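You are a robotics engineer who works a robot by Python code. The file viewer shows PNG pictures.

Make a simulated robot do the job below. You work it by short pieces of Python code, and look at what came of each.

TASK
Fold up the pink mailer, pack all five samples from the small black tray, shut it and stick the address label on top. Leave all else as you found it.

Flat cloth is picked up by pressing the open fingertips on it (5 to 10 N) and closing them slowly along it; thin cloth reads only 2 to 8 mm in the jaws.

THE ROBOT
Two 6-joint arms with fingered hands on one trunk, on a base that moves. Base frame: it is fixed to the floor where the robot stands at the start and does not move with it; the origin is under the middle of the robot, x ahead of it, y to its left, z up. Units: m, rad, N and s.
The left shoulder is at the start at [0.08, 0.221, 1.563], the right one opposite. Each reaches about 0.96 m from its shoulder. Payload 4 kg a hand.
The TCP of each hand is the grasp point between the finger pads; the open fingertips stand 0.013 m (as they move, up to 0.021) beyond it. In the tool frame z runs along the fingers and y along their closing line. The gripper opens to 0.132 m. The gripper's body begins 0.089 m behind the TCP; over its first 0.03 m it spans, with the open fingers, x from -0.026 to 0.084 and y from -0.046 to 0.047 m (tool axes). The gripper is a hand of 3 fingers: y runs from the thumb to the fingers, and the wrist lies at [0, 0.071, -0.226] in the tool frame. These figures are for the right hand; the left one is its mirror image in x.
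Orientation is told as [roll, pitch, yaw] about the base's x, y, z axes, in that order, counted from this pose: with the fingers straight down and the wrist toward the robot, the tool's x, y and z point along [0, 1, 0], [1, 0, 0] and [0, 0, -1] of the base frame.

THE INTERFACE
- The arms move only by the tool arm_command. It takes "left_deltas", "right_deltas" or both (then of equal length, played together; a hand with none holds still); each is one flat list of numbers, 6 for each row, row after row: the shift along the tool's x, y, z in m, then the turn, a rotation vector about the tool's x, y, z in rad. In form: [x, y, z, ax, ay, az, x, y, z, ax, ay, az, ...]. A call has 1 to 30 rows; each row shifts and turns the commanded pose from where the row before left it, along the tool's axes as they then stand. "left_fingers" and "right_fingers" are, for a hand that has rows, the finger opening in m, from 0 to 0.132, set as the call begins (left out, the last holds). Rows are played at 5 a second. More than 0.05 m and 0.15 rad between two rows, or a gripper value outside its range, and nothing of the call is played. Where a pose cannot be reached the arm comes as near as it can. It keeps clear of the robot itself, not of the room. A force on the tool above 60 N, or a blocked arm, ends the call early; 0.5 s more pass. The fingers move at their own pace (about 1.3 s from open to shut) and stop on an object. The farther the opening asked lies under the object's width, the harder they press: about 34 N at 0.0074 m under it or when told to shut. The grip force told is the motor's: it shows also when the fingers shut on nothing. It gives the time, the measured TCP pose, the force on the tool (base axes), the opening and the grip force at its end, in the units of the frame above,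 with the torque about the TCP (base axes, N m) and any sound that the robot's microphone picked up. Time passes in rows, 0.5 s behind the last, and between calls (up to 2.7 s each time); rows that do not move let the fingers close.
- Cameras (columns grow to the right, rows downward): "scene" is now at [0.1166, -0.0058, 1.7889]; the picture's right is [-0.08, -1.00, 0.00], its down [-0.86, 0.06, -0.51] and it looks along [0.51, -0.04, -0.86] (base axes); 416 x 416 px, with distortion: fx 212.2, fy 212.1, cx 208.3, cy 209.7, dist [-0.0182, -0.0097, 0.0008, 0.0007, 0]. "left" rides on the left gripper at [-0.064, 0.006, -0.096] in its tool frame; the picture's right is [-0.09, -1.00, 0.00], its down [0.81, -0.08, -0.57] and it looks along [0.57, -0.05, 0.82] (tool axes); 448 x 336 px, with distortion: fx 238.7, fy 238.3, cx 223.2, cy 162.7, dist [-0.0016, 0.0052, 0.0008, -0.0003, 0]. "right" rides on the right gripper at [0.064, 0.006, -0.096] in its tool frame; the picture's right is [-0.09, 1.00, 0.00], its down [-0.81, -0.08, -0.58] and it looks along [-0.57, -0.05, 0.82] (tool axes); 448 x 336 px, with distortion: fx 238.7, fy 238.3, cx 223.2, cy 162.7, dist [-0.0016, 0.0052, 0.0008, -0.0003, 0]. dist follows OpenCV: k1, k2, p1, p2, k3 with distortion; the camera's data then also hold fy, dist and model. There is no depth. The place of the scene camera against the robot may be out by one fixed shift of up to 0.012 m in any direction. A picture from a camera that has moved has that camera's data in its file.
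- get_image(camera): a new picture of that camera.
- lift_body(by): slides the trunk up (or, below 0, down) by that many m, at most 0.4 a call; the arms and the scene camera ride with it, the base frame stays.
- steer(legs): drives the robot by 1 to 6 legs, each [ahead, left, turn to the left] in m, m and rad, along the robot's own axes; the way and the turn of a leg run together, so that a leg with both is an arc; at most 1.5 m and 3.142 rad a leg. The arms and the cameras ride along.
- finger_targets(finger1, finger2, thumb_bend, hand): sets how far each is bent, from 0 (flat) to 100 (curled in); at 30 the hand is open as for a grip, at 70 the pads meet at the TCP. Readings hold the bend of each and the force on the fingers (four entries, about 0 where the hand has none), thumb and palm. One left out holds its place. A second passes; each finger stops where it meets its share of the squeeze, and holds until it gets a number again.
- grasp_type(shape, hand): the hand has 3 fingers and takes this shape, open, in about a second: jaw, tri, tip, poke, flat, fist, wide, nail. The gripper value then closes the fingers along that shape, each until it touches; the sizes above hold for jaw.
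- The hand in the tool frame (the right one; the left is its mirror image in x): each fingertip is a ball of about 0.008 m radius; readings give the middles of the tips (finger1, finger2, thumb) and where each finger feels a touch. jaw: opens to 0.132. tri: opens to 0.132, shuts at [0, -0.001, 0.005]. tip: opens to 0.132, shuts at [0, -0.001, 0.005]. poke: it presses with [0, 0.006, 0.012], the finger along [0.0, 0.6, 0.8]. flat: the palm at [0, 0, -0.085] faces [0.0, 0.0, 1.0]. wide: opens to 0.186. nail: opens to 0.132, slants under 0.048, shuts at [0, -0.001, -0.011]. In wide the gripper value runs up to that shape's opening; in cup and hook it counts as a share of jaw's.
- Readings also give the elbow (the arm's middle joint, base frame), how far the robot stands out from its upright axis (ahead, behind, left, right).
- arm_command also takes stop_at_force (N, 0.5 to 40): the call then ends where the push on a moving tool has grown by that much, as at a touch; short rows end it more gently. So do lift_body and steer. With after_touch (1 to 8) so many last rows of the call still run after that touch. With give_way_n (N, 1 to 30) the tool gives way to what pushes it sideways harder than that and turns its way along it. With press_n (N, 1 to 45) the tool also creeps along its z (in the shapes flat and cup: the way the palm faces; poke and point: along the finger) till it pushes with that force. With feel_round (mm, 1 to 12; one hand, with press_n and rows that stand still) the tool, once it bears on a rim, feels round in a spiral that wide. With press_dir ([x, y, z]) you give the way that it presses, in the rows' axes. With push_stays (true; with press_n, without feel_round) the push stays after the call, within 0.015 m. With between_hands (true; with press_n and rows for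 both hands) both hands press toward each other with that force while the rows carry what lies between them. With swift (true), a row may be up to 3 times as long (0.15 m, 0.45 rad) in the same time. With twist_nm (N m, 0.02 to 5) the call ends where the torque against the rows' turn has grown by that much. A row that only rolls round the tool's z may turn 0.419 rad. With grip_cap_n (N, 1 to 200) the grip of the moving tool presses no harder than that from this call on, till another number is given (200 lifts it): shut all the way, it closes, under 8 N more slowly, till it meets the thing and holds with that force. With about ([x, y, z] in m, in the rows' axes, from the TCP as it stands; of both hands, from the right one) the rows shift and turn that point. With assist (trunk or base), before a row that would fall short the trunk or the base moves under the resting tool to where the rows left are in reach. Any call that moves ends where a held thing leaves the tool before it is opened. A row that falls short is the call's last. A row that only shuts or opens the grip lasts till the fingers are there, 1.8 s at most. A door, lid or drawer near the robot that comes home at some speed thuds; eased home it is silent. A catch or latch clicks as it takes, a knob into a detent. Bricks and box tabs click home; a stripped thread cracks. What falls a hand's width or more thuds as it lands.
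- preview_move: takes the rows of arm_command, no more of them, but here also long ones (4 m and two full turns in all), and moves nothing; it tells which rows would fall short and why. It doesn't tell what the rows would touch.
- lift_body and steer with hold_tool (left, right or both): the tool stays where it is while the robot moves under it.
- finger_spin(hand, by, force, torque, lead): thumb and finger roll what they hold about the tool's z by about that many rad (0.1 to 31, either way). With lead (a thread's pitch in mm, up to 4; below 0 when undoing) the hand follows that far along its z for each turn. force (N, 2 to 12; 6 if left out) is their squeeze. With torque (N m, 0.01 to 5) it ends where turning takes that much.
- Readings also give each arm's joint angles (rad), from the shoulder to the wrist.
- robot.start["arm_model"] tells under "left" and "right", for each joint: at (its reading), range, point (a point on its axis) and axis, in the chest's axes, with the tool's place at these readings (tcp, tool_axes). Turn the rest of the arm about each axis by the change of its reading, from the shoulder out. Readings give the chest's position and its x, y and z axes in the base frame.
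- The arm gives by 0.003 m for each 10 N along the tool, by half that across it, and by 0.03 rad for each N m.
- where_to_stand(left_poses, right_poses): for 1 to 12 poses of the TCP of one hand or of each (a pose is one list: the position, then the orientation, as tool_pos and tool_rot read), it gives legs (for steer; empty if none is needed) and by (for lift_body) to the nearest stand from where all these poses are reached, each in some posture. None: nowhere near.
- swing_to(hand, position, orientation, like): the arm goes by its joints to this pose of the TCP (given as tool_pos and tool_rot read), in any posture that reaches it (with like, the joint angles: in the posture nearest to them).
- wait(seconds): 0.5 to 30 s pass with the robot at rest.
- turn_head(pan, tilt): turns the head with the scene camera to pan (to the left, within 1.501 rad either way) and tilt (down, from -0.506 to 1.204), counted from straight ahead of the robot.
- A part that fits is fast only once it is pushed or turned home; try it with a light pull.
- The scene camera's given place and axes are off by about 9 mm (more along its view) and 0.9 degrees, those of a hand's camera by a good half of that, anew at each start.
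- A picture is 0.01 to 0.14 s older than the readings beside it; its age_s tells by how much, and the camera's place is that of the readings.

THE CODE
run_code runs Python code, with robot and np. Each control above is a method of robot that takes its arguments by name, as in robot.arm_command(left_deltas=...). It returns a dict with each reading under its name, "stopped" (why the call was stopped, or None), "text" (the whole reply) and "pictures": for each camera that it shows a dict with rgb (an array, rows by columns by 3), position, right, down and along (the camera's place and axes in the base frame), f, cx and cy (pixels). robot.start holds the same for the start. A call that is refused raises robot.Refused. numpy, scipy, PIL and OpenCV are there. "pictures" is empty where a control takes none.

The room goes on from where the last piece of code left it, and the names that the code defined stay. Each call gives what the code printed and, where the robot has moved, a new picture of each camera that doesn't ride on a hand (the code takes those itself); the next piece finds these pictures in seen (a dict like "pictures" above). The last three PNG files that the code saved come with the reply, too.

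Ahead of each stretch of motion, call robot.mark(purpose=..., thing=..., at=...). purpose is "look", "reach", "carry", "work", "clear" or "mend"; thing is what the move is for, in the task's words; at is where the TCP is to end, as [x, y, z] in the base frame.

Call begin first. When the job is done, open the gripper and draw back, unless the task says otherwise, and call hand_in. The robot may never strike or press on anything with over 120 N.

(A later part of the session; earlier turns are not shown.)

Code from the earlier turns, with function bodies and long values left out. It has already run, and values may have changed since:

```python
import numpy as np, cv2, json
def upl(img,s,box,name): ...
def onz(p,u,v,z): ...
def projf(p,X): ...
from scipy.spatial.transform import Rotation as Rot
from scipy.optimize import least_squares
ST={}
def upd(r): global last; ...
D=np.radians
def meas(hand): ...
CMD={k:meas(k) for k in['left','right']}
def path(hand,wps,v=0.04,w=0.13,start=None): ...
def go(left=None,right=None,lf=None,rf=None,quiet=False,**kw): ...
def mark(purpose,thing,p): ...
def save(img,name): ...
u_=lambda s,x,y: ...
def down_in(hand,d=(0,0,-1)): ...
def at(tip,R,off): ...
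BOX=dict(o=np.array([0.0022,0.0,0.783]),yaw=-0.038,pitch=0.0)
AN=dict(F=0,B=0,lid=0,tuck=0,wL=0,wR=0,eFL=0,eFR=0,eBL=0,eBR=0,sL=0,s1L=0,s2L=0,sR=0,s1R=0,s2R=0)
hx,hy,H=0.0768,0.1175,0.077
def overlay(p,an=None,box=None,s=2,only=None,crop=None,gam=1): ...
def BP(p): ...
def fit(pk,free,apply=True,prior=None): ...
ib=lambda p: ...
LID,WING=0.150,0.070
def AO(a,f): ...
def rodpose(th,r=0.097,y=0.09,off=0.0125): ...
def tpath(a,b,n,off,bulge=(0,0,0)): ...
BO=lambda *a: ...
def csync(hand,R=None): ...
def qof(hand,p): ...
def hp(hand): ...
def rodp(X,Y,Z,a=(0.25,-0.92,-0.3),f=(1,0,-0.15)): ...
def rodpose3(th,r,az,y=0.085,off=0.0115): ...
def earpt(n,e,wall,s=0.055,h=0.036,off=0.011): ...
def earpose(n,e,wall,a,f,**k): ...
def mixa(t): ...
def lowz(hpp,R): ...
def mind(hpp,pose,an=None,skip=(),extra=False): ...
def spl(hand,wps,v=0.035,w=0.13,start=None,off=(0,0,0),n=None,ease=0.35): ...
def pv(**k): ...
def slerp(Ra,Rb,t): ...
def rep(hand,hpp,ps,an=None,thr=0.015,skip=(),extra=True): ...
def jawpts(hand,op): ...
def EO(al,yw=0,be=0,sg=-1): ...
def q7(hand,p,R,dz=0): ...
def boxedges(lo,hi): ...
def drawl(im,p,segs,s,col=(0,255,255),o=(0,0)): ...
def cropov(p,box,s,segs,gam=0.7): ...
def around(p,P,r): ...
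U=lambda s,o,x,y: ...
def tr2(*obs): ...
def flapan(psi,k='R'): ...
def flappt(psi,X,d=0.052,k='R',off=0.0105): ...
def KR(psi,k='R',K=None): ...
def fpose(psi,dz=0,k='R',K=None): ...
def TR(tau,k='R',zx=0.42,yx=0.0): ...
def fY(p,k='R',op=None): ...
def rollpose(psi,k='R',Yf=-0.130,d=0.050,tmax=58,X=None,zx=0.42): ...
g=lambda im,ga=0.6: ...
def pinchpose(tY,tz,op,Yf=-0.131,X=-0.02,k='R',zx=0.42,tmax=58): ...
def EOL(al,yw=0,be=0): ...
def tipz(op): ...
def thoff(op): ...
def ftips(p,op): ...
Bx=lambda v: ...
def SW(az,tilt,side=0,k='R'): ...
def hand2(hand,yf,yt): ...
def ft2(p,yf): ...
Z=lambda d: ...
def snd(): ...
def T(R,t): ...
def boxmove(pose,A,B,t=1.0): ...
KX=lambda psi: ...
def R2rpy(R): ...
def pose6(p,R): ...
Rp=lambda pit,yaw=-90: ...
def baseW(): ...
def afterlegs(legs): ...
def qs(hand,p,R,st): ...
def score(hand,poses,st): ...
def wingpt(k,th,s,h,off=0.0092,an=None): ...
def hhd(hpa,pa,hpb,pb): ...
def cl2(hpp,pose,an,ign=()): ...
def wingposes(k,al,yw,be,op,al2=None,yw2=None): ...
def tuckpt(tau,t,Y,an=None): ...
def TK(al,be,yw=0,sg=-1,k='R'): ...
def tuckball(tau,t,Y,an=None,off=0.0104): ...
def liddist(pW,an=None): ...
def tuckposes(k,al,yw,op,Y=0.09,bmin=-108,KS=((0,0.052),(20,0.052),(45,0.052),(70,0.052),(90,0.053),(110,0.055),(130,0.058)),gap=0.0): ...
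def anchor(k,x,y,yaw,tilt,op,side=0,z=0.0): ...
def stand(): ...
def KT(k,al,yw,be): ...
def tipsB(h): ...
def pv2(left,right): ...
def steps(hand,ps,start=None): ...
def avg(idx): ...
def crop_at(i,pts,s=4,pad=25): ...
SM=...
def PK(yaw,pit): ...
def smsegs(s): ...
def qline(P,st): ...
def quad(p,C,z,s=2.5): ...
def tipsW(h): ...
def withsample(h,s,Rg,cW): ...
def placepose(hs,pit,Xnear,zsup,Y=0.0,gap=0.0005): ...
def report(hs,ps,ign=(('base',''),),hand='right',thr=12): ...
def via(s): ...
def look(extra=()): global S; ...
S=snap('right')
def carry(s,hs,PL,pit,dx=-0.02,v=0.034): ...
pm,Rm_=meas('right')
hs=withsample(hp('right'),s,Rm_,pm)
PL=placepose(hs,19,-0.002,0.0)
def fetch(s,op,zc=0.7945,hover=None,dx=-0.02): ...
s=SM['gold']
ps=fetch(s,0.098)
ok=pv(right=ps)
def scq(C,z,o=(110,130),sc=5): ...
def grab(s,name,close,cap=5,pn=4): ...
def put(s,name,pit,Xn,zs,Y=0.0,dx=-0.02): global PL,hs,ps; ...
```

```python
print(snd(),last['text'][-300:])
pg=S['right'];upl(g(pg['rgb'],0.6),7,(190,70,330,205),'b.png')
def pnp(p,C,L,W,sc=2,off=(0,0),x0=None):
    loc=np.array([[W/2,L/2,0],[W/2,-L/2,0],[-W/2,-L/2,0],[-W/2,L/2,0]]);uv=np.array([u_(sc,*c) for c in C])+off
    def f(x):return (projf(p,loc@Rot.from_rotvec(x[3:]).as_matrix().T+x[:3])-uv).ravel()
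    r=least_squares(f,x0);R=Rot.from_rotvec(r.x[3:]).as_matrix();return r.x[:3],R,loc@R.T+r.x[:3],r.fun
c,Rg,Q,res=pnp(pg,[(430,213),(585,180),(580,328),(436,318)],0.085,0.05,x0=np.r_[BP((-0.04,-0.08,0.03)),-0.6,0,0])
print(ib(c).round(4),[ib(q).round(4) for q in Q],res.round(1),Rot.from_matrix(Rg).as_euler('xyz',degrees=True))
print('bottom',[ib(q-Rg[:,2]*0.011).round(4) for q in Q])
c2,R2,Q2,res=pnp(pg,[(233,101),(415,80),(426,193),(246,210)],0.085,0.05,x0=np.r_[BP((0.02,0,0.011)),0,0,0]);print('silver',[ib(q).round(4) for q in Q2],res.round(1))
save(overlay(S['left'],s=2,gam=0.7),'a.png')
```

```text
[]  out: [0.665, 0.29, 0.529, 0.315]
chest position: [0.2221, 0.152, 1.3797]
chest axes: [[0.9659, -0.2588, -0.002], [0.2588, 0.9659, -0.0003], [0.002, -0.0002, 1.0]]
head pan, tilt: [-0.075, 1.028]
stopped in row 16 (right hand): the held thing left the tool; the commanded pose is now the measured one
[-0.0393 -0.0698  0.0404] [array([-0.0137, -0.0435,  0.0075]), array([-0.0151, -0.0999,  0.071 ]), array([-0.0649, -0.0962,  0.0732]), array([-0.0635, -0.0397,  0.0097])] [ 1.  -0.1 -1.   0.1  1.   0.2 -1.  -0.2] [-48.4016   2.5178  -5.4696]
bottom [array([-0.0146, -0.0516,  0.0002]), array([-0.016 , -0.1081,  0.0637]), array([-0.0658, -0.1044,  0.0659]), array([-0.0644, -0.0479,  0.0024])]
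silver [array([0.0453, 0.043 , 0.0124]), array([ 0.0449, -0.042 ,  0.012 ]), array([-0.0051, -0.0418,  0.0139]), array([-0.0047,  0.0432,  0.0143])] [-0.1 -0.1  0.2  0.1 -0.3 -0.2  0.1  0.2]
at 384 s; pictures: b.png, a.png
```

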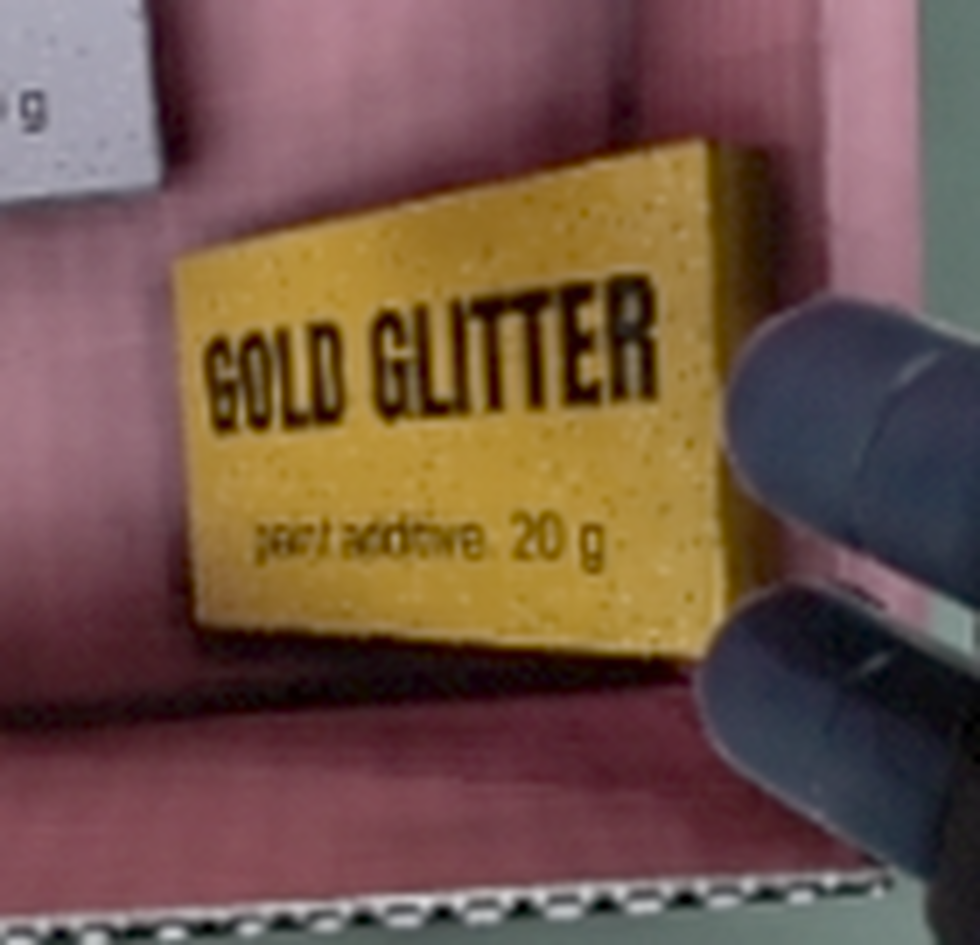

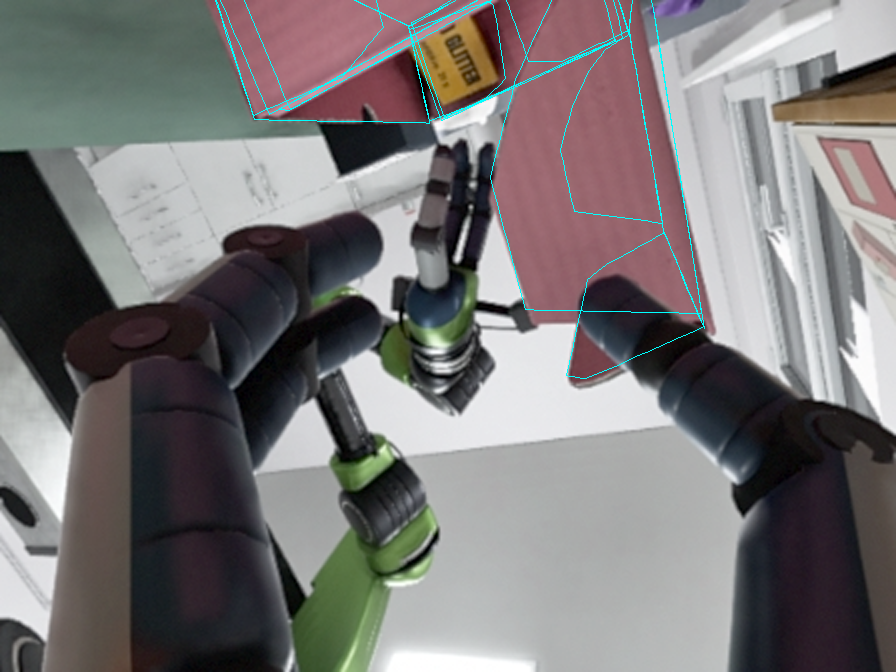

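```python
del SM['gold'];SM['rose'].update(c=np.array([0.227,-0.383]),yaw=4.0)
by=np.degrees(BOX['yaw']);R=PK(by,12);F2=np.array([-0.012,0.057,0.005]);h98=jawpts('right',0.098)
csync('right',meas('right')[1])
wps=[at(BP((-0.042,-0.098,0.097)),PK(by,16),F2),at(BP((-0.040,-0.098,0.078)),R,F2),at(BP((-0.040,-0.095,0.05)),R,F2),at(BP((-0.040,-0.092,0.023)),R,F2)]
ps=spl('right',wps,v=0.013,w=0.1,off=F2,ease=0.4)
m=report(h98,ps,thr=14);ok=pv(right=ps);print(ok,tipsB('right'))
if ok['right']=='ok':
    mark('mend','gold sample',ps[-1][0]);r=go(right=ps,rf=0.098);look();print(tipsB('right'))
```

```text
1 [-0.038 -0.045  0.113] (3.5, 'tuck/cam') []
  2 [-0.032 -0.041  0.107] (-2.3, 'tuck/cam') []
  3 [-0.03  -0.041  0.096] (5.4, 's2R/f2d') []
  4 [-0.029 -0.041  0.083] (0.7, 's2R/f2d') []
  5 [-0.029 -0.04   0.07 ] (0.0, 's2R/f2d') []
  6 [-0.029 -0.038  0.058] (-0.1, 's2R/f2m') []
  7 [-0.029 -0.037  0.047] (1.1, 's2R/f2m') []
  8 [-0.029 -0.036  0.038] (2.1, 's2R/f2m') []
  9 [-0.029 -0.035  0.03 ] (3.0, 's2R/f2m') []
n 10 (np.float64(0.013), 0.076)
right n 10 min margin 0.56 at 0 max step 0.07 q end [-0.37  0.11  0.    1.63  0.58 -1.29  1.88]
{'right': 'ok'} [array([-0.0417, -0.0954,  0.1203]), array([-0.0623, -0.0951,  0.11  ]), array([-0.0531, -0.018 ,  0.1169])]
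left W [0.183  0.1467 0.9469] err [ 2.   1.6 -0.6] 0.003 F [ 0.1  0.  -0.7] open 0.0489 grip 0.0 ff [0.1, 0.1, 0.0, 0.0, 0.1, 0.1]
right W [ 0.1264 -0.0991  0.8127] err [-0.1 -0.3 -0.2] 0.006 F [-0.4 -0.5  1.1] open 0.0978 grip 0.2 ff [0.0, 0.0, 0.0, 0.0, 0.1, 0.1]
  > right joints allow a turn about the tool's z of: [0.873, -1.222]
t 387.3
[array([-0.0163, -0.0912,  0.0281]), array([-0.0398, -0.0923,  0.0231]), array([-0.0294,  0.0229,  0.0259])]
at 387 s; pictures: scene, c.png, a.png
```

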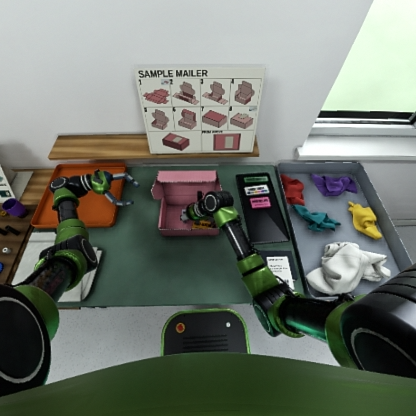

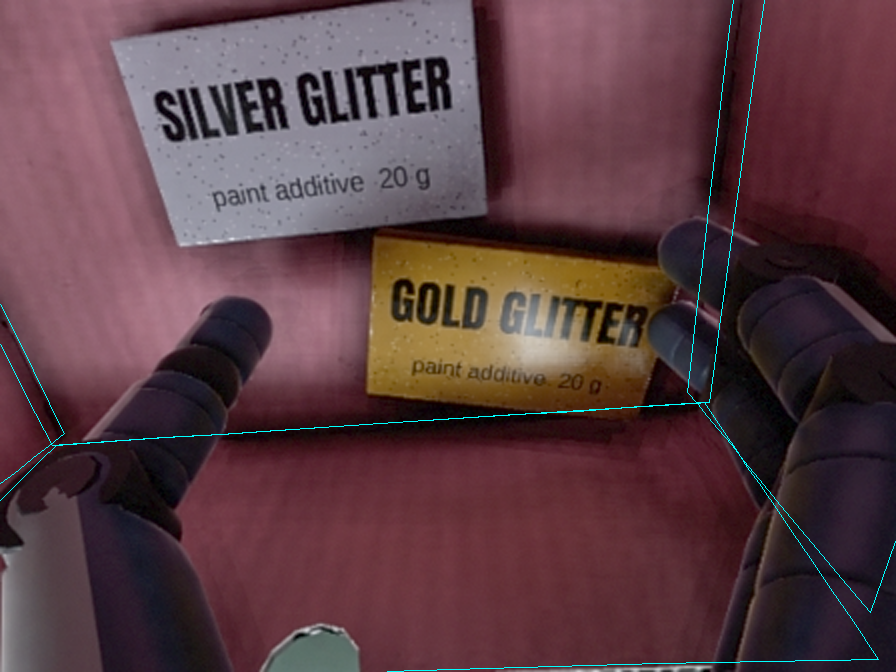

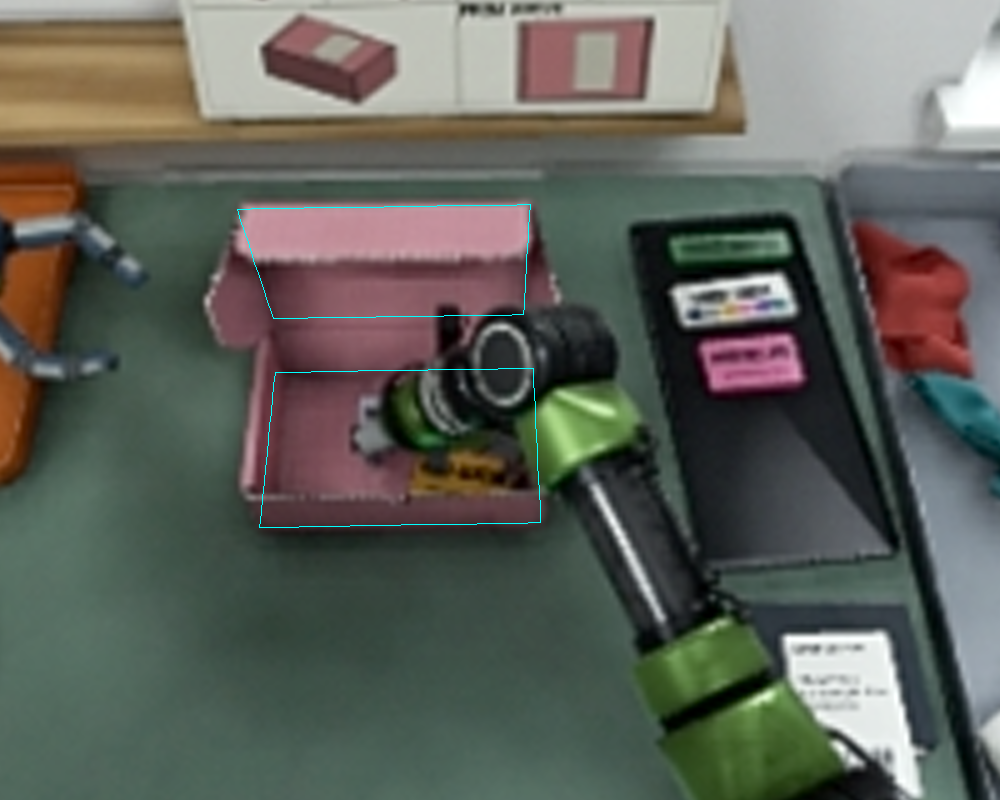

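```python
pg=S['right']
fit([(pg,2,'base',(-hx,0.112),(55,446)),(pg,2,'base',(-hx,-0.112),(722,412)),(S['scene'],5,'lid',(LID,0.1065),(243,205),(110,130)),(S['scene'],5,'lid',(LID,-0.1065),(535,203),(110,130)),
     (S['scene'],5,'base',(-hx,hy),(264,526),(110,130)),(S['scene'],5,'base',(-hx,-hy),(544,521),(110,130))],['ox','oy','yaw','lid'],apply=False)
c,Rg,Q,res=pnp(pg,[(375,236),(674,266),(640,419),(367,394)],0.085,0.05,x0=np.r_[BP((-0.04,-0.06,0.012)),0,0,0]);print('gold',[ib(q).round(4) for q in Q],res.round(1))
print([ib(onz(pg,*u_(2,*c),0.7935)).round(4) for c in[(375,236),(674,266),(640,419),(367,394)]])
print('silver',[ib(onz(pg,*u_(2,*c),0.7935)).round(4) for c in[(112,42),(487,214),(180,246)]])
upl(g(pg['rgb'],0.45),4,(160,0,448,230),'b.png');save(overlay(S['left'],s=2,gam=0.7),'c.png')
```

```text
{'ox': 154.6, 'oy': -69.2, 'yaw': -1.9, 'lid': 5.8} res [10.7 -0.9 -9.7 -0.6  0.4 -0.1  0.6  0.1  0.   0.3  0.2  0.9]
gold [array([-0.0094, -0.0153,  0.0065]), array([-0.0247, -0.0989,  0.0078]), array([-0.0737, -0.0898,  0.0123]), array([-0.0584, -0.0062,  0.011 ])] [-0.  -0.1  0.5 -1.  -1.3  0.9  0.8  0.3]
[array([-0.0085, -0.0162,  0.011 ]), array([-0.0243, -0.0973,  0.011 ]), array([-0.0741, -0.0911,  0.011 ]), array([-0.0581, -0.0058,  0.011 ])]
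silver [array([0.0434, 0.0392, 0.011 ]), array([-0.0054, -0.0471,  0.011 ]), array([-0.0063,  0.0388,  0.011 ])]
at 387 s; pictures: b.png, c.png
```

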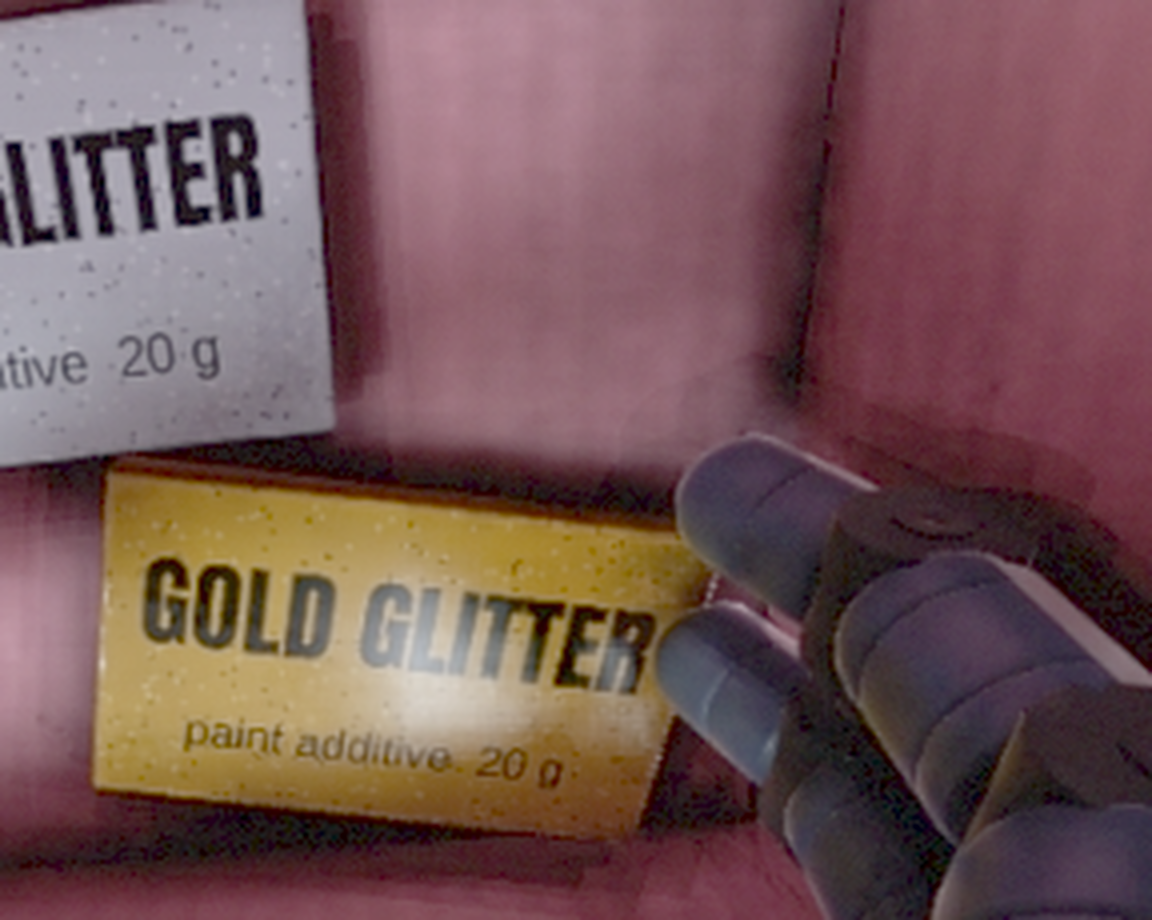

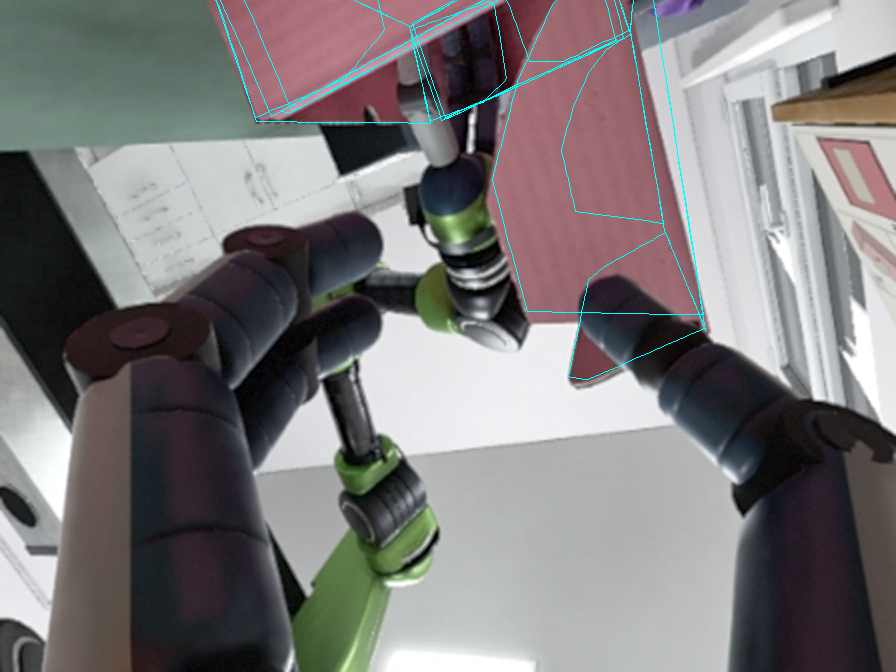

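```python
GW=[onz(pg,*u_(2,*c),0.7935) for c in[(375,236),(674,266),(640,419),(367,394)]]
BOX['o']=np.array([0.1548,-0.0692,0.7825]);BOX['yaw']=D(-1.7);AN.update(lid=6)
print([ib(q).round(4) for q in GW],tipsB('right'))
by=np.degrees(BOX['yaw']);FM=np.array([0,0.057,0.005])
R=PK(by-3,8);R2=PK(by,8)
wps=[at(BP((-0.038,-0.097,0.025)),R,FM),at(BP((-0.041,-0.0995,0.0205)),R,FM),at(BP((-0.041,-0.0995,0.0108)),R,FM),at(BP((-0.040,-0.08,0.0108)),R2,FM),at(BP((-0.036,-0.049,0.0108)),R2,FM)]
ps=path('right',[(wps[0][0],R,1),(wps[1][0],R,1),(wps[2][0],R,2)])+spl('right',wps[3:],start=wps[2],v=0.009,off=FM,ease=0.5)
m=report(h98,ps,thr=10);ok=pv(right=ps);print(ok)
```

```text
[array([-0.0068, -0.0115,  0.011 ]), array([-0.0218, -0.0927,  0.011 ]), array([-0.0716, -0.0869,  0.011 ]), array([-0.0564, -0.0014,  0.011 ])] [array([-0.0139, -0.0865,  0.0281]), array([-0.0373, -0.0878,  0.0231]), array([-0.028 ,  0.0275,  0.0259])]
  0 [-0.036 -0.04   0.03 ] (-2.5, 's2R/f1m') []
  1 [-0.039 -0.043  0.025] (-5.0, 's2R/f1m') []
  2 [-0.039 -0.043  0.021] (-5.0, 's2R/f1m') []
  3 [-0.039 -0.043  0.016] (-5.0, 's2R/f1m') ['table/f2d 3']
  4 [-0.039 -0.038  0.016] (-0.6, 's2R/f1m') ['table/f2d 3']
  5 [-0.04  -0.032  0.016] (5.5, 's2R/f1m') ['table/f2d 3']
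  6 [-0.041 -0.025  0.016] (12.9, 's2R/f1m') ['table/f2d 3']
  7 [-0.04  -0.017  0.016] (16.9, 'F/f2p') ['table/f2d 3']
  8 [-0.039 -0.009  0.016] (17.8, 'F/f2p') ['table/f2d 3']
  9 [-0.038 -0.002  0.016] (18.8, 'F/f2p') ['table/f2d 3']
  10 [-0.037  0.004  0.016] (19.7, 'F/f2p') ['table/f2d 3']
  11 [-0.037  0.008  0.016] (20.4, 'F/f2p') ['table/f2d 3']
n 12 (np.float64(0.013), 0.093)
right n 12 min margin 0.68 at 0 max step 0.07 q end [-0.45  0.17  0.    1.53  0.57 -1.26  1.96]
{'right': 'ok'}
at 387 s; pictures: scene
```

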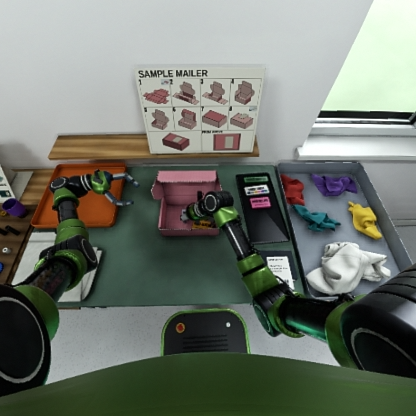

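```python
R=CMD['right'][1]
a=at(BP((-0.046,-0.072,0.0185)),R,F2)
ps=path('right',[(a[0]+[0,0,0.004],R,1),(a[0],R,1)])
b=at(BP((-0.038,-0.056,0.0185)),R,F2);c=at(BP((-0.035,-0.027,0.0185)),R,F2)
ps+=spl('right',[b,c],start=a,v=0.008,ease=0.5)
m=report(h98,ps,thr=10);ok=pv(right=ps);print(ok)
mark('mend','gold sample',ps[-1][0])
r=go(right=ps,press_n=2,press_dir=down_in('right'));csync('right',R);look();print(tipsB('right'))
```

```text
9 [-0.025  0.03   0.026] (7.9, 's2L/thm') []
n 10 (np.float64(0.018), 0.0)
right n 10 min margin 0.74 at 0 max step 0.04 q end [-0.49  0.19  0.    1.52  0.53 -1.2   1.97]
{'right': 'ok'}
left W [0.1829 0.1467 0.9469] err [ 1.9  1.5 -0.6] 0.003 F [ 0.8  0.4 -0.1] open 0.0489 grip 0.1 ff [0.0, 0.0, 0.0, 0.0, 0.0, 0.1]
right W [ 0.1313 -0.04    0.8098] err [ 0.4 -1.6  1.4] 0.011 F [ 0.2 -0.   2.6] open 0.0969 grip 0.0 ff [0.0, 2.3, 0.0, 0.1, 0.1, 0.0]
  > right joints allow a turn about the tool's z of: [0.698, -1.396]
t 389.9
[array([-0.0108, -0.0273,  0.0256]), array([-0.034 , -0.0267,  0.021 ]), array([-0.0249,  0.0867,  0.0226])]
at 390 s; pictures: scene, c.png, a.png
```

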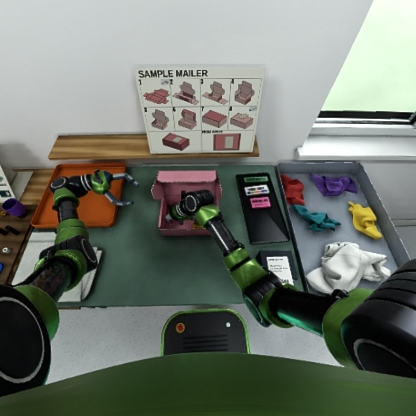

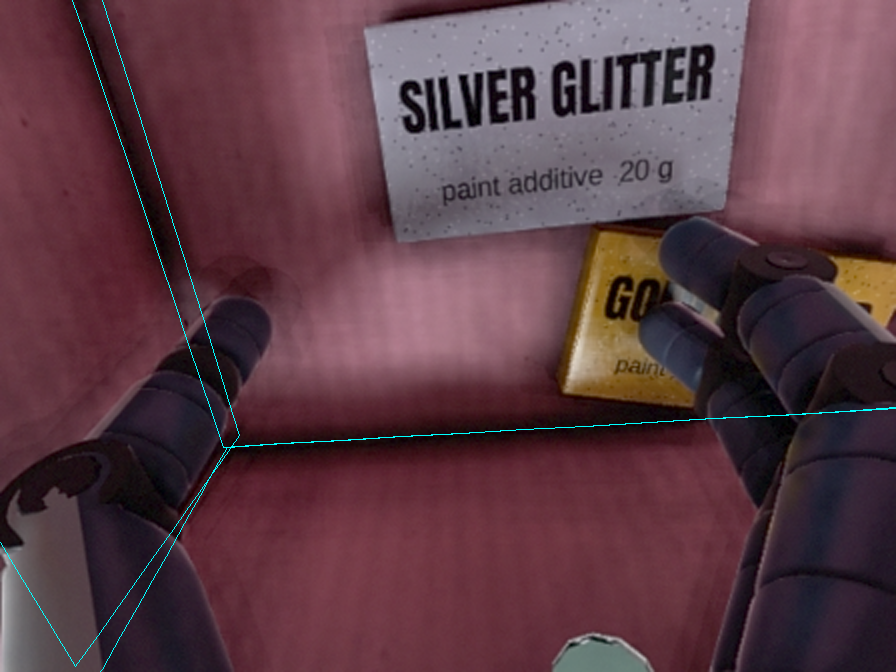

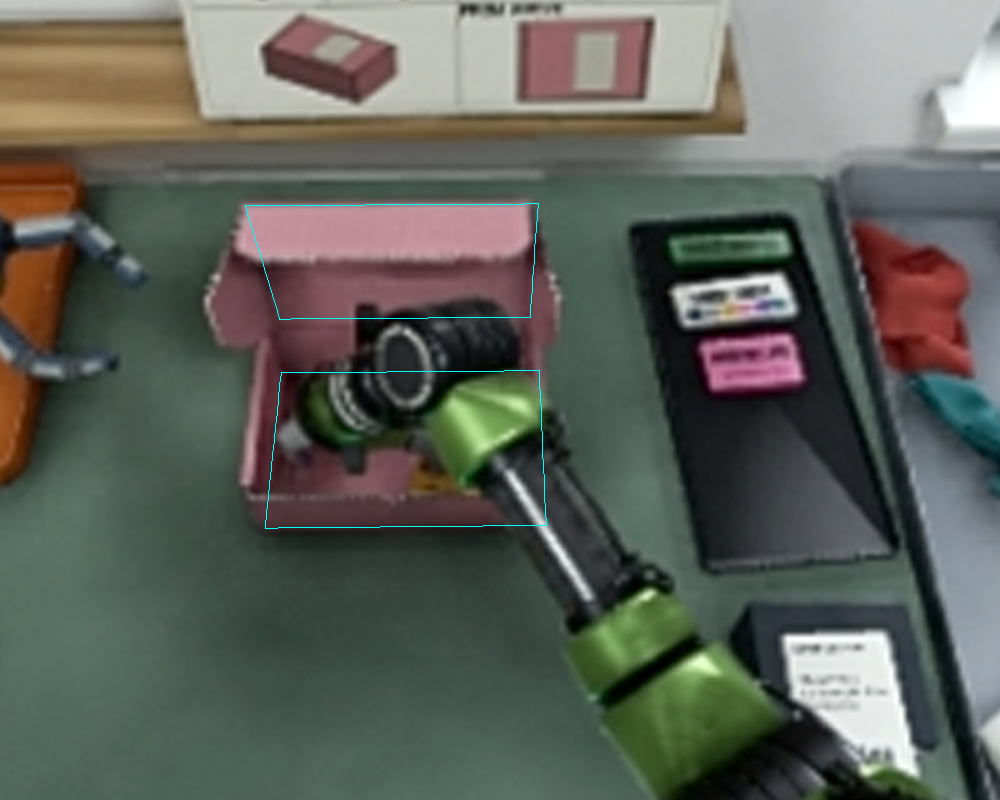

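```python
OPg=0.136;FMg=np.array([0,OPg/2+0.008,tipz(OPg)]);hg=jawpts('right',OPg)
R=PK(by-3,9);R2=PK(by,9)
w0=at(BP((-0.041,-0.1002,0.027)),R,FMg)
p1_=spl('right',[(CMD['right'][0]+Bx((-0.002,-0.01,0.006)),slerp(CMD['right'][1],R,0.3)),w0],n=4)
w1_=at(BP((-0.041,-0.1005,0.0112)),R,FMg)
p2_=[w0]+path('right',[(w1_[0],R,3)],start=w0)+spl('right',[at(BP((-0.040,-0.083,0.0112)),R2,FMg),at(BP((-0.036,-0.060,0.0112)),R2,FMg)],start=w1_,v=0.008,off=FMg,ease=0.5)
report(h98,p1_,thr=8);report(hg,p2_,thr=8);print(pv(right=p1_+p2_))
mark('mend','gold sample',p2_[-1][0])
r=go(right=p1_,quiet=True);r=go(right=p2_,rf=OPg);look();print(tipsB('right'))
```

```text
n 4 (np.float64(0.016), 0.025)
right n 4 min margin 0.71 at 3 max step 0.03 q end [-0.39  0.11  0.    1.64  0.56 -1.29  1.98]
  0 [-0.038 -0.024  0.031] (-1.7, 's2R/f1d') []
  1 [-0.038 -0.024  0.026] (-1.8, 's2R/f1d') []
  2 [-0.038 -0.024  0.02 ] (-1.9, 's2R/f1d') []
  3 [-0.038 -0.025  0.015] (-2.0, 's2R/f1d') ['table/f2d 4']
  4 [-0.038 -0.021  0.015] (2.1, 's2R/f1d') ['table/f2d 4']
  5 [-0.039 -0.015  0.015] (8.1, 's2R/f1d') ['table/f2d 4']
  6 [-0.04  -0.008  0.015] (15.2, 's2R/f1d') ['table/f2d 4']
  7 [-0.04  -0.001  0.015] (16.1, 'F/f2p') ['table/f2d 4']
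  8 [-0.039  0.006  0.015] (16.9, 's2L/thd') ['table/f2d 4']
  9 [-0.038  0.012  0.015] (11.1, 's2L/thd') ['table/f2d 4']
  10 [-0.037  0.016  0.015] (7.1, 's2L/thd') ['table/f2d 4']
n 11 (np.float64(0.055), 0.081)
right n 11 min margin 0.71 at 0 max step 0.10 q end [-0.47  0.17  0.    1.52  0.56 -1.23  1.97]
{'right': 'ok'}
left W [0.1831 0.1467 0.9468] err [ 2.1  1.6 -0.7] 0.003 F [-0.1  0.7 -0.7] open 0.0489 grip 0.1 ff [0.0, 0.1, 0.0, 0.1, 0.0, 0.0]
right W [ 0.1185 -0.0522  0.7978] err [-0.2 -0.1  0.3] 0.006 F [-0.6 -0.2  0.5] open 0.134 grip 0.0 ff [0.1, 0.1, 0.0, 0.0, 0.1, 0.1]
  > right joints allow a turn about the tool's z of: [0.698, -1.396]
t 394.3
[array([-0.0246, -0.0591,  0.0137]), array([-0.048 , -0.0602,  0.0094]), array([-0.0366,  0.0935,  0.0124])]
at 394 s; pictures: scene, c.png, a.png
```

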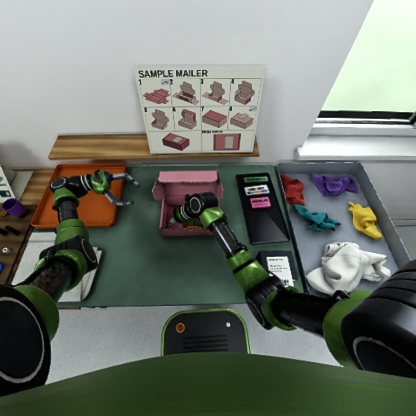

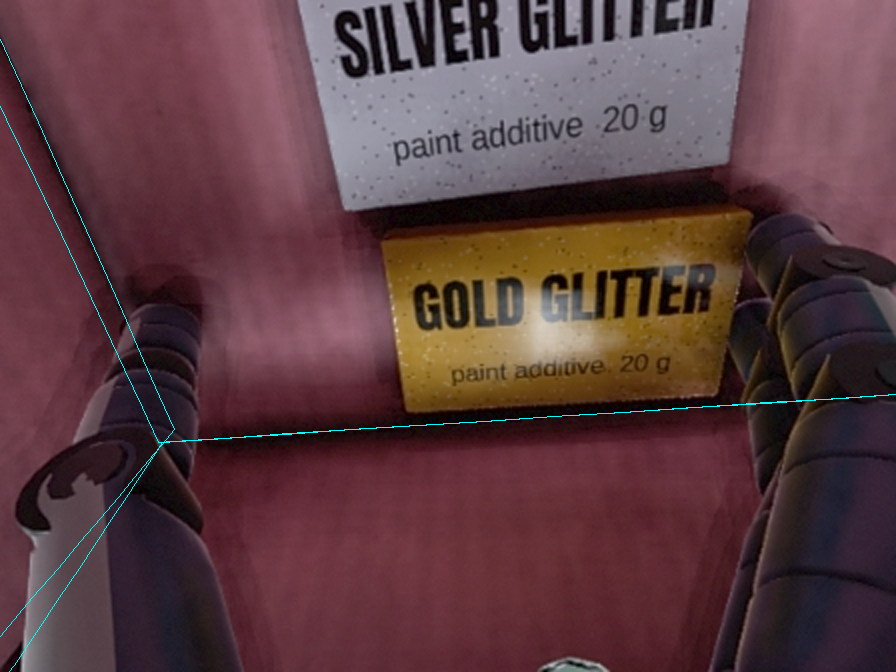

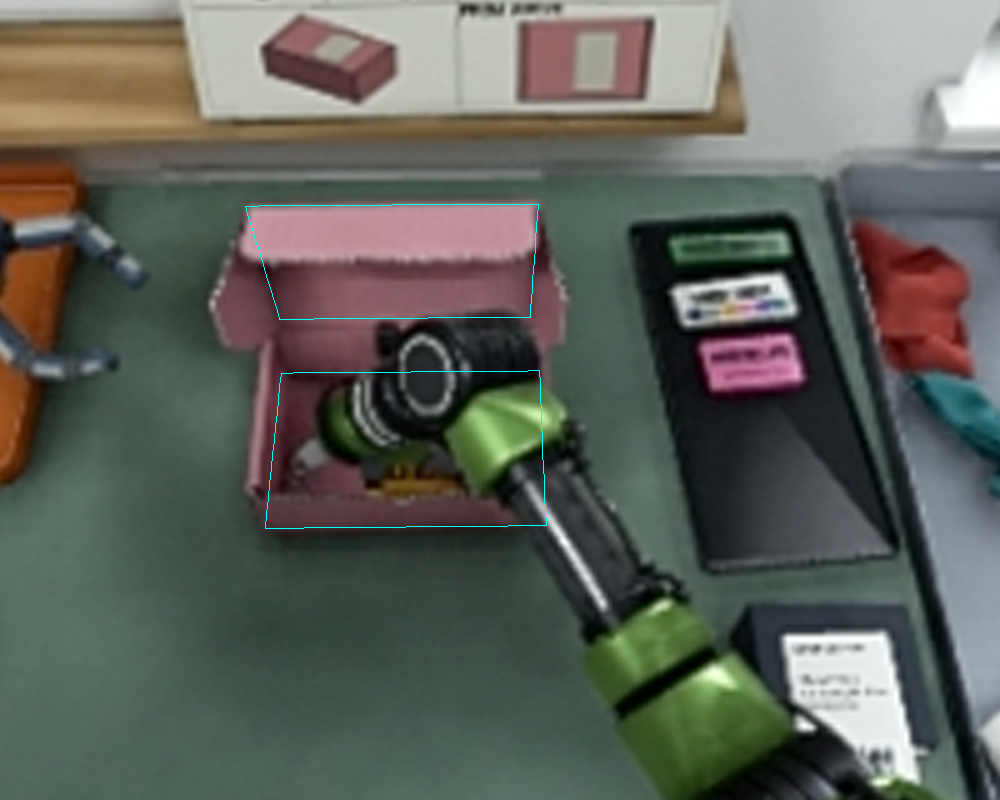

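```python
pg=S['right'];o_=(110,130)
GW=[onz(pg,*u_(2,*c),0.7945) for c in[(383,241),(753,213),(720,394),(407,411)]];SW_=[onz(pg,*u_(2,*c),0.7945) for c in[(345,210),(729,163)]]
print([ib(q).round(4) for q in GW],[ib(q).round(4) for q in SW_])
# the silver sample rides with the box: its near corners were at (-0.0046,+0.0430) and (-0.0050,-0.0425)
d=SW_[0]-SW_[1];yaw=np.arctan2(-d[0],d[1]);print(np.degrees(yaw))
BOX['yaw']=yaw*0.5+D(-1.7)*0.5;BOX['o']=(SW_[0]+SW_[1])/2-Bx((-0.0048,0.0002,0));BOX['o'][2]=0.7825;print(BOX,[ib(q).round(4) for q in GW])
save(overlay(S['scene'],s=5,crop=(130,150,250,250),gam=0.8),'b.png')
s=SM['rose'];by=np.degrees(BOX['yaw']);c0=CMD['right'];g0=np.r_[s['c'],0.7945]
wps=[(c0[0]+Bx((0.002,-0.008,0.022)),PK(by,12)),(BP((-0.036,-0.008,0.075)),PK(by,21)),(BP((-0.052,-0.035,0.116)),PK(by,28)),(BP((-0.058,-0.14,0.116)),PK(by,28)),(np.array([0.135,-0.32,0.885]),PK(by,20)),(g0+[0.012,0,0.05],PK(s['yaw'],5))]
ps=spl('right',wps,v=0.036,w=0.13,ease=0.5)
m=report(hg,ps,thr=14);ok=pv(right=ps);print(ok)
```

```text
[array([-0.0134,  0.0309,  0.012 ]), array([-0.0146, -0.0532,  0.012 ]), array([-0.0637, -0.0533,  0.012 ]), array([-0.0624,  0.0319,  0.012 ])] [array([-0.0053,  0.0384,  0.012 ]), array([-0.0031, -0.0462,  0.012 ])]
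-0.17663928131580478
{'o': array([ 0.1553, -0.0732,  0.7825]), 'yaw': np.float64(-0.01637676716561045), 'pitch': 0.0} [array([-0.0135,  0.0351,  0.012 ]), array([-0.0158, -0.049 ,  0.012 ]), array([-0.0649, -0.0484,  0.012 ]), array([-0.0625,  0.0368,  0.012 ])]
  0 [-0.035  0.015  0.03 ] (7.8, 's2L/thd') []
  3 [-0.041 -0.018  0.096] (7.8, 's2R/f2d') []
n 17 (np.float64(0.037), 0.087)
right n 17 min margin 0.20 at 14 max step 0.15 q end [ 0.25  0.47  0.    1.22  0.71 -1.79  1.37]
{'right': 'ok'}
at 394 s; pictures: scene, b.png
```

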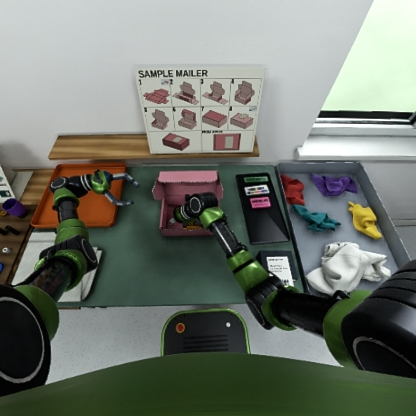

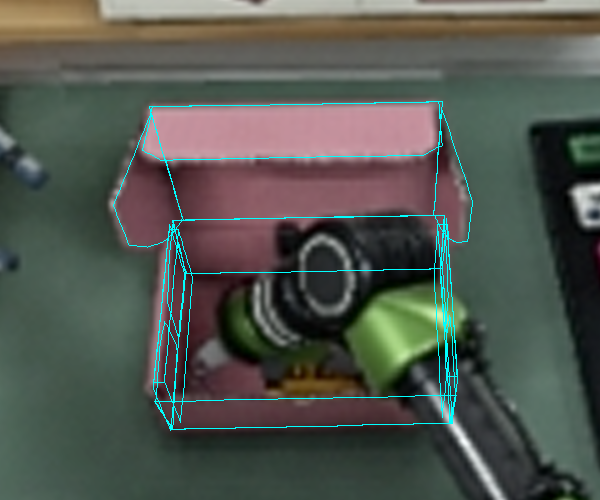

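```python
wps=[(c0[0]+Bx((0.002,-0.008,0.022)),PK(by,12)),(BP((-0.036,0.004,0.075)),PK(by,21)),(BP((-0.052,-0.016,0.118)),PK(by,28)),(BP((-0.058,-0.14,0.118)),PK(by,28)),(np.array([0.135,-0.32,0.885]),PK(by,20)),(g0+[0.008,0,0.052],PK(s['yaw'],6))]
ps=spl('right',wps,v=0.036,w=0.13,ease=0.5)
m=report(hg,ps,thr=14);ok=pv(right=ps);print(ok)
mark('reach','rose sample',ps[-1][0]);r=go(right=ps);look()
im=cv2.resize(g(S['right']['rgb'],0.6),None,fx=2.5,fy=2.5,interpolation=cv2.INTER_CUBIC)
save(drawl(im,S['right'],sum([smsegs(s) for s in SM.values()],[]),2.5),'c.png')
```

```text
0 [-0.035  0.014  0.031] (8.6, 's2L/thd') []
  1 [-0.035  0.01   0.05 ] (13.5, 's2L/thd') []
n 17 (np.float64(0.04), 0.09)
right n 17 min margin 0.20 at 14 max step 0.14 q end [ 0.25  0.45  0.    1.26  0.72 -1.79  1.37]
{'right': 'ok'}
left W [0.1831 0.1449 0.9478] err [ 2.1 -0.3  0.3] 0.002 F [-0.  -0.6  0.7] open 0.0489 grip 0.0 ff [0.0, 0.1, 0.1, 0.2, 0.0, 0.0]
right W [ 0.2344 -0.3833  0.8492] err [-0.6 -0.3  2.7] 0.005 F [0.6 0.6 0.4] open 0.134 grip 0.2 ff [0.0, 0.1, 0.1, 0.1, 0.1, 0.1]
  > right joints allow a turn about the tool's z of: [1.571, -0.349]
t 398.2
at 398 s; pictures: scene, a.png, c.png
```

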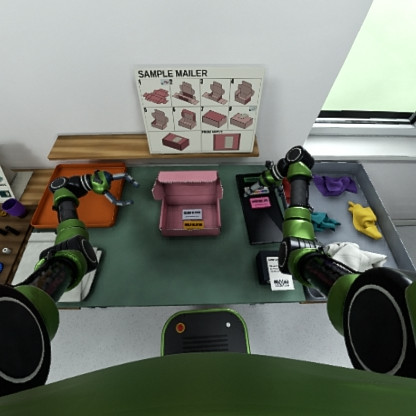

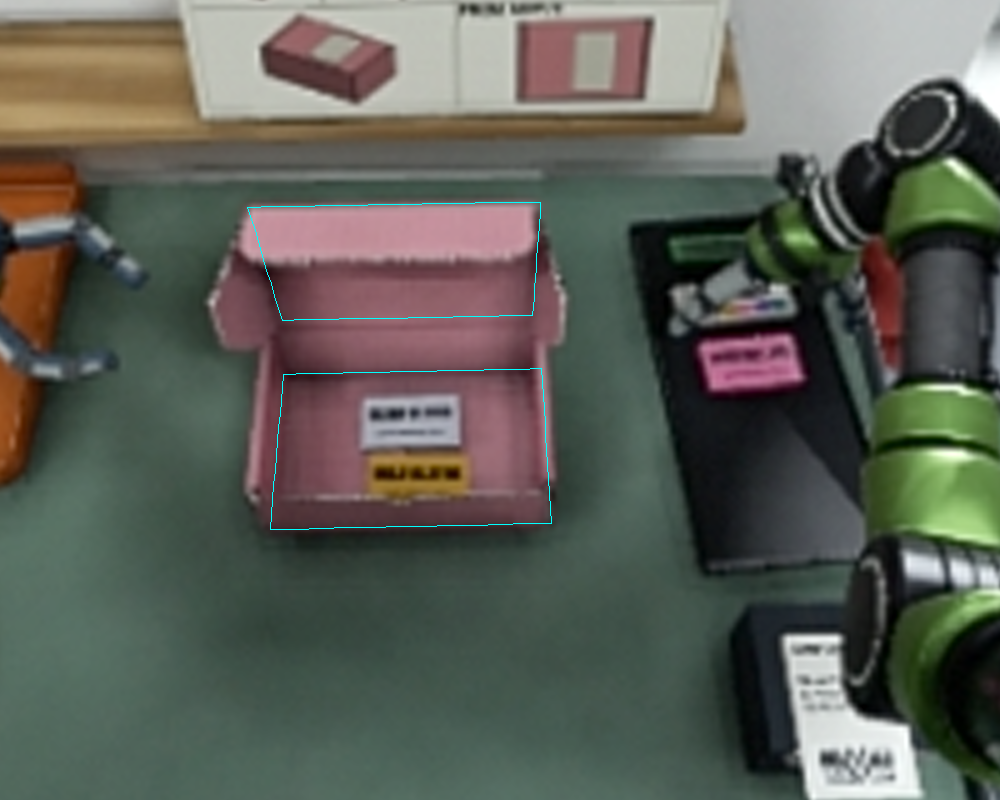

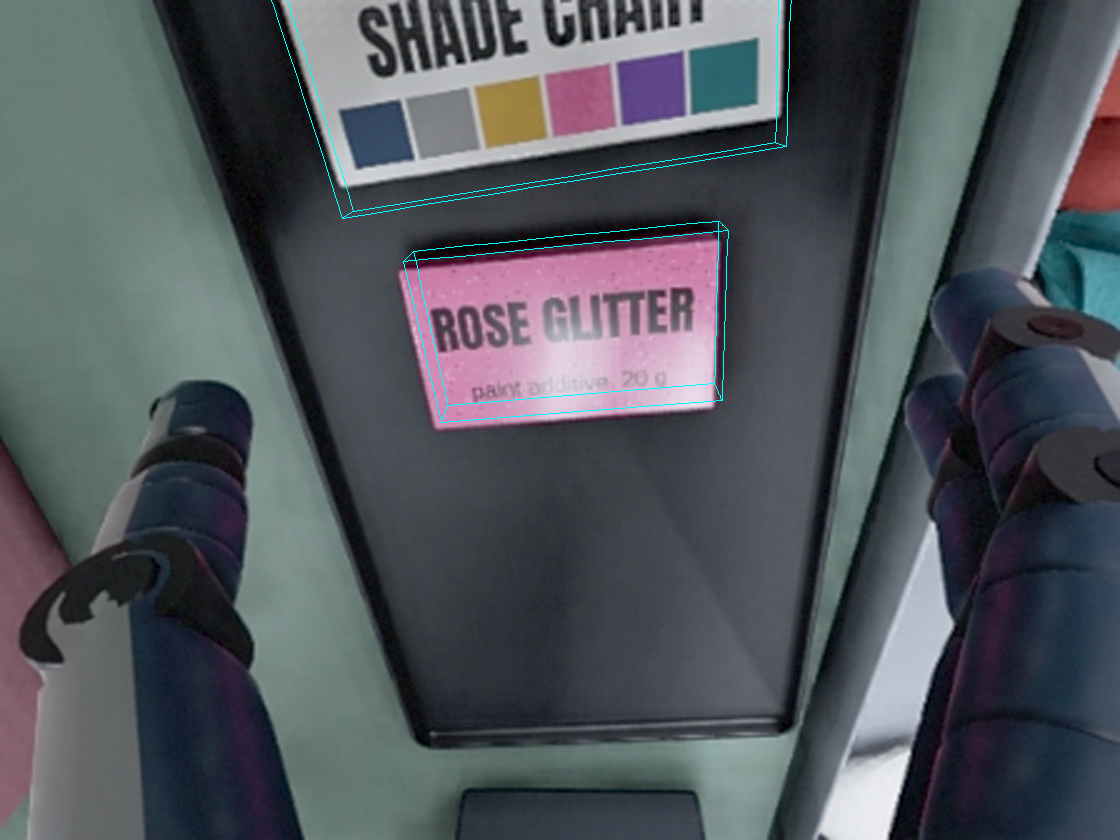

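```python
pr1=S['right'];Q,d=quad(pr1,[(400,270),(719,238),(714,407),(436,429)],0.7955);print(d)
print('chart',[onz(pr1,*u_(2.5,*c),0.794).round(4) for c in((341,188),(780,116),(276,0),(784,0))])
s=SM['rose'];s.update(c=np.array(d['c']),yaw=float(d['yaw']),t=0.012)
R=PK(s['yaw'],0);g0=np.r_[s['c'],0.7915]
ps=spl('right',[(g0+[0,0,0.024],R)],n=3,ease=0)+[(g0+[0,0,dz],R) for dz in(0.014,0.007,0.003,0.0)]
print(pv(right=ps));mark('reach','rose sample',g0)
r=go(right=ps,rf=0.098);print(tipsW('right'),last.get('right_touch'))
if tipsW('right')[:,2].max()<0.795:
    r=go(right=[CMD['right']]*3,rf=0.06,grip_cap_n=9);print(tipsW('right'),ST['right_fingertips'],last.get('right_touch'))
look()
```

```text
{'c': array([ 0.2247, -0.3812]), 'L': np.float64(0.0845), 'W': np.float64(0.0501), 'yaw': np.float64(4.2)}
chart [array([ 0.2677, -0.3255,  0.794 ]), array([ 0.2808, -0.4336,  0.794 ]), array([ 0.3075, -0.3195,  0.794 ]), array([ 0.3036, -0.4311,  0.794 ])]
{'right': 'ok'}
left W [0.1828 0.1453 0.9478] err [1.8 0.1 0.3] 0.003 F [-0.3 -0.1 -0.8] open 0.0489 grip 0.1 ff [0.0, 0.1, 0.0, 0.1, 0.1, 0.0]
right W [ 0.2252 -0.3808  0.7973] err [0.5 0.4 5.8] 0.008 F [-1.6 -0.5 13.1] open 0.0961 grip 1.7 ff [3.7, 3.8, 0.0, 0.1, 5.4, 0.0]
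  > right joints allow a turn about the tool's z of: [1.571, -0.698]
t 400.2
[[ 0.2408 -0.4369  0.7921]
 [ 0.2174 -0.4367  0.7932]
 [ 0.2213 -0.3238  0.7921]] [[0.0109, 0.0611, 0.014], [-0.0133, 0.0594, 0.014], [-0.001, -0.0621, 0.013]]
left W [0.1828 0.1452 0.9479] err [1.8 0.  0.4] 0.003 F [ 0.4 -0.9  0. ] open 0.0489 grip 0.1 ff [0.0, 0.0, 0.1, 0.0, 0.0, 0.0]
right W [ 0.2257 -0.3811  0.7978] err [1.  0.1 6.3] 0.007 F [ 0.  -2.2 12.3] open 0.0806 grip 8.7 ff [5.6, 6.8, 0.0, 0.0, 10.6, 0.0]
  > right joints allow a turn about the tool's z of: [1.571, -0.698]
t 401.1
[[ 0.2415 -0.4295  0.7932]
 [ 0.2176 -0.4315  0.793 ]
 [ 0.2223 -0.3336  0.7939]] [[0.0123, 0.0494, 0.0049], [-0.0117, 0.0497, 0.005], [-0.0001, -0.0476, 0.0037]] [[0.0105, 0.0491, 0.0096], [-0.0117, 0.049, 0.0114], [-0.0006, -0.0475, 0.0094]]
at 401 s; pictures: scene, c.png, a.png
```

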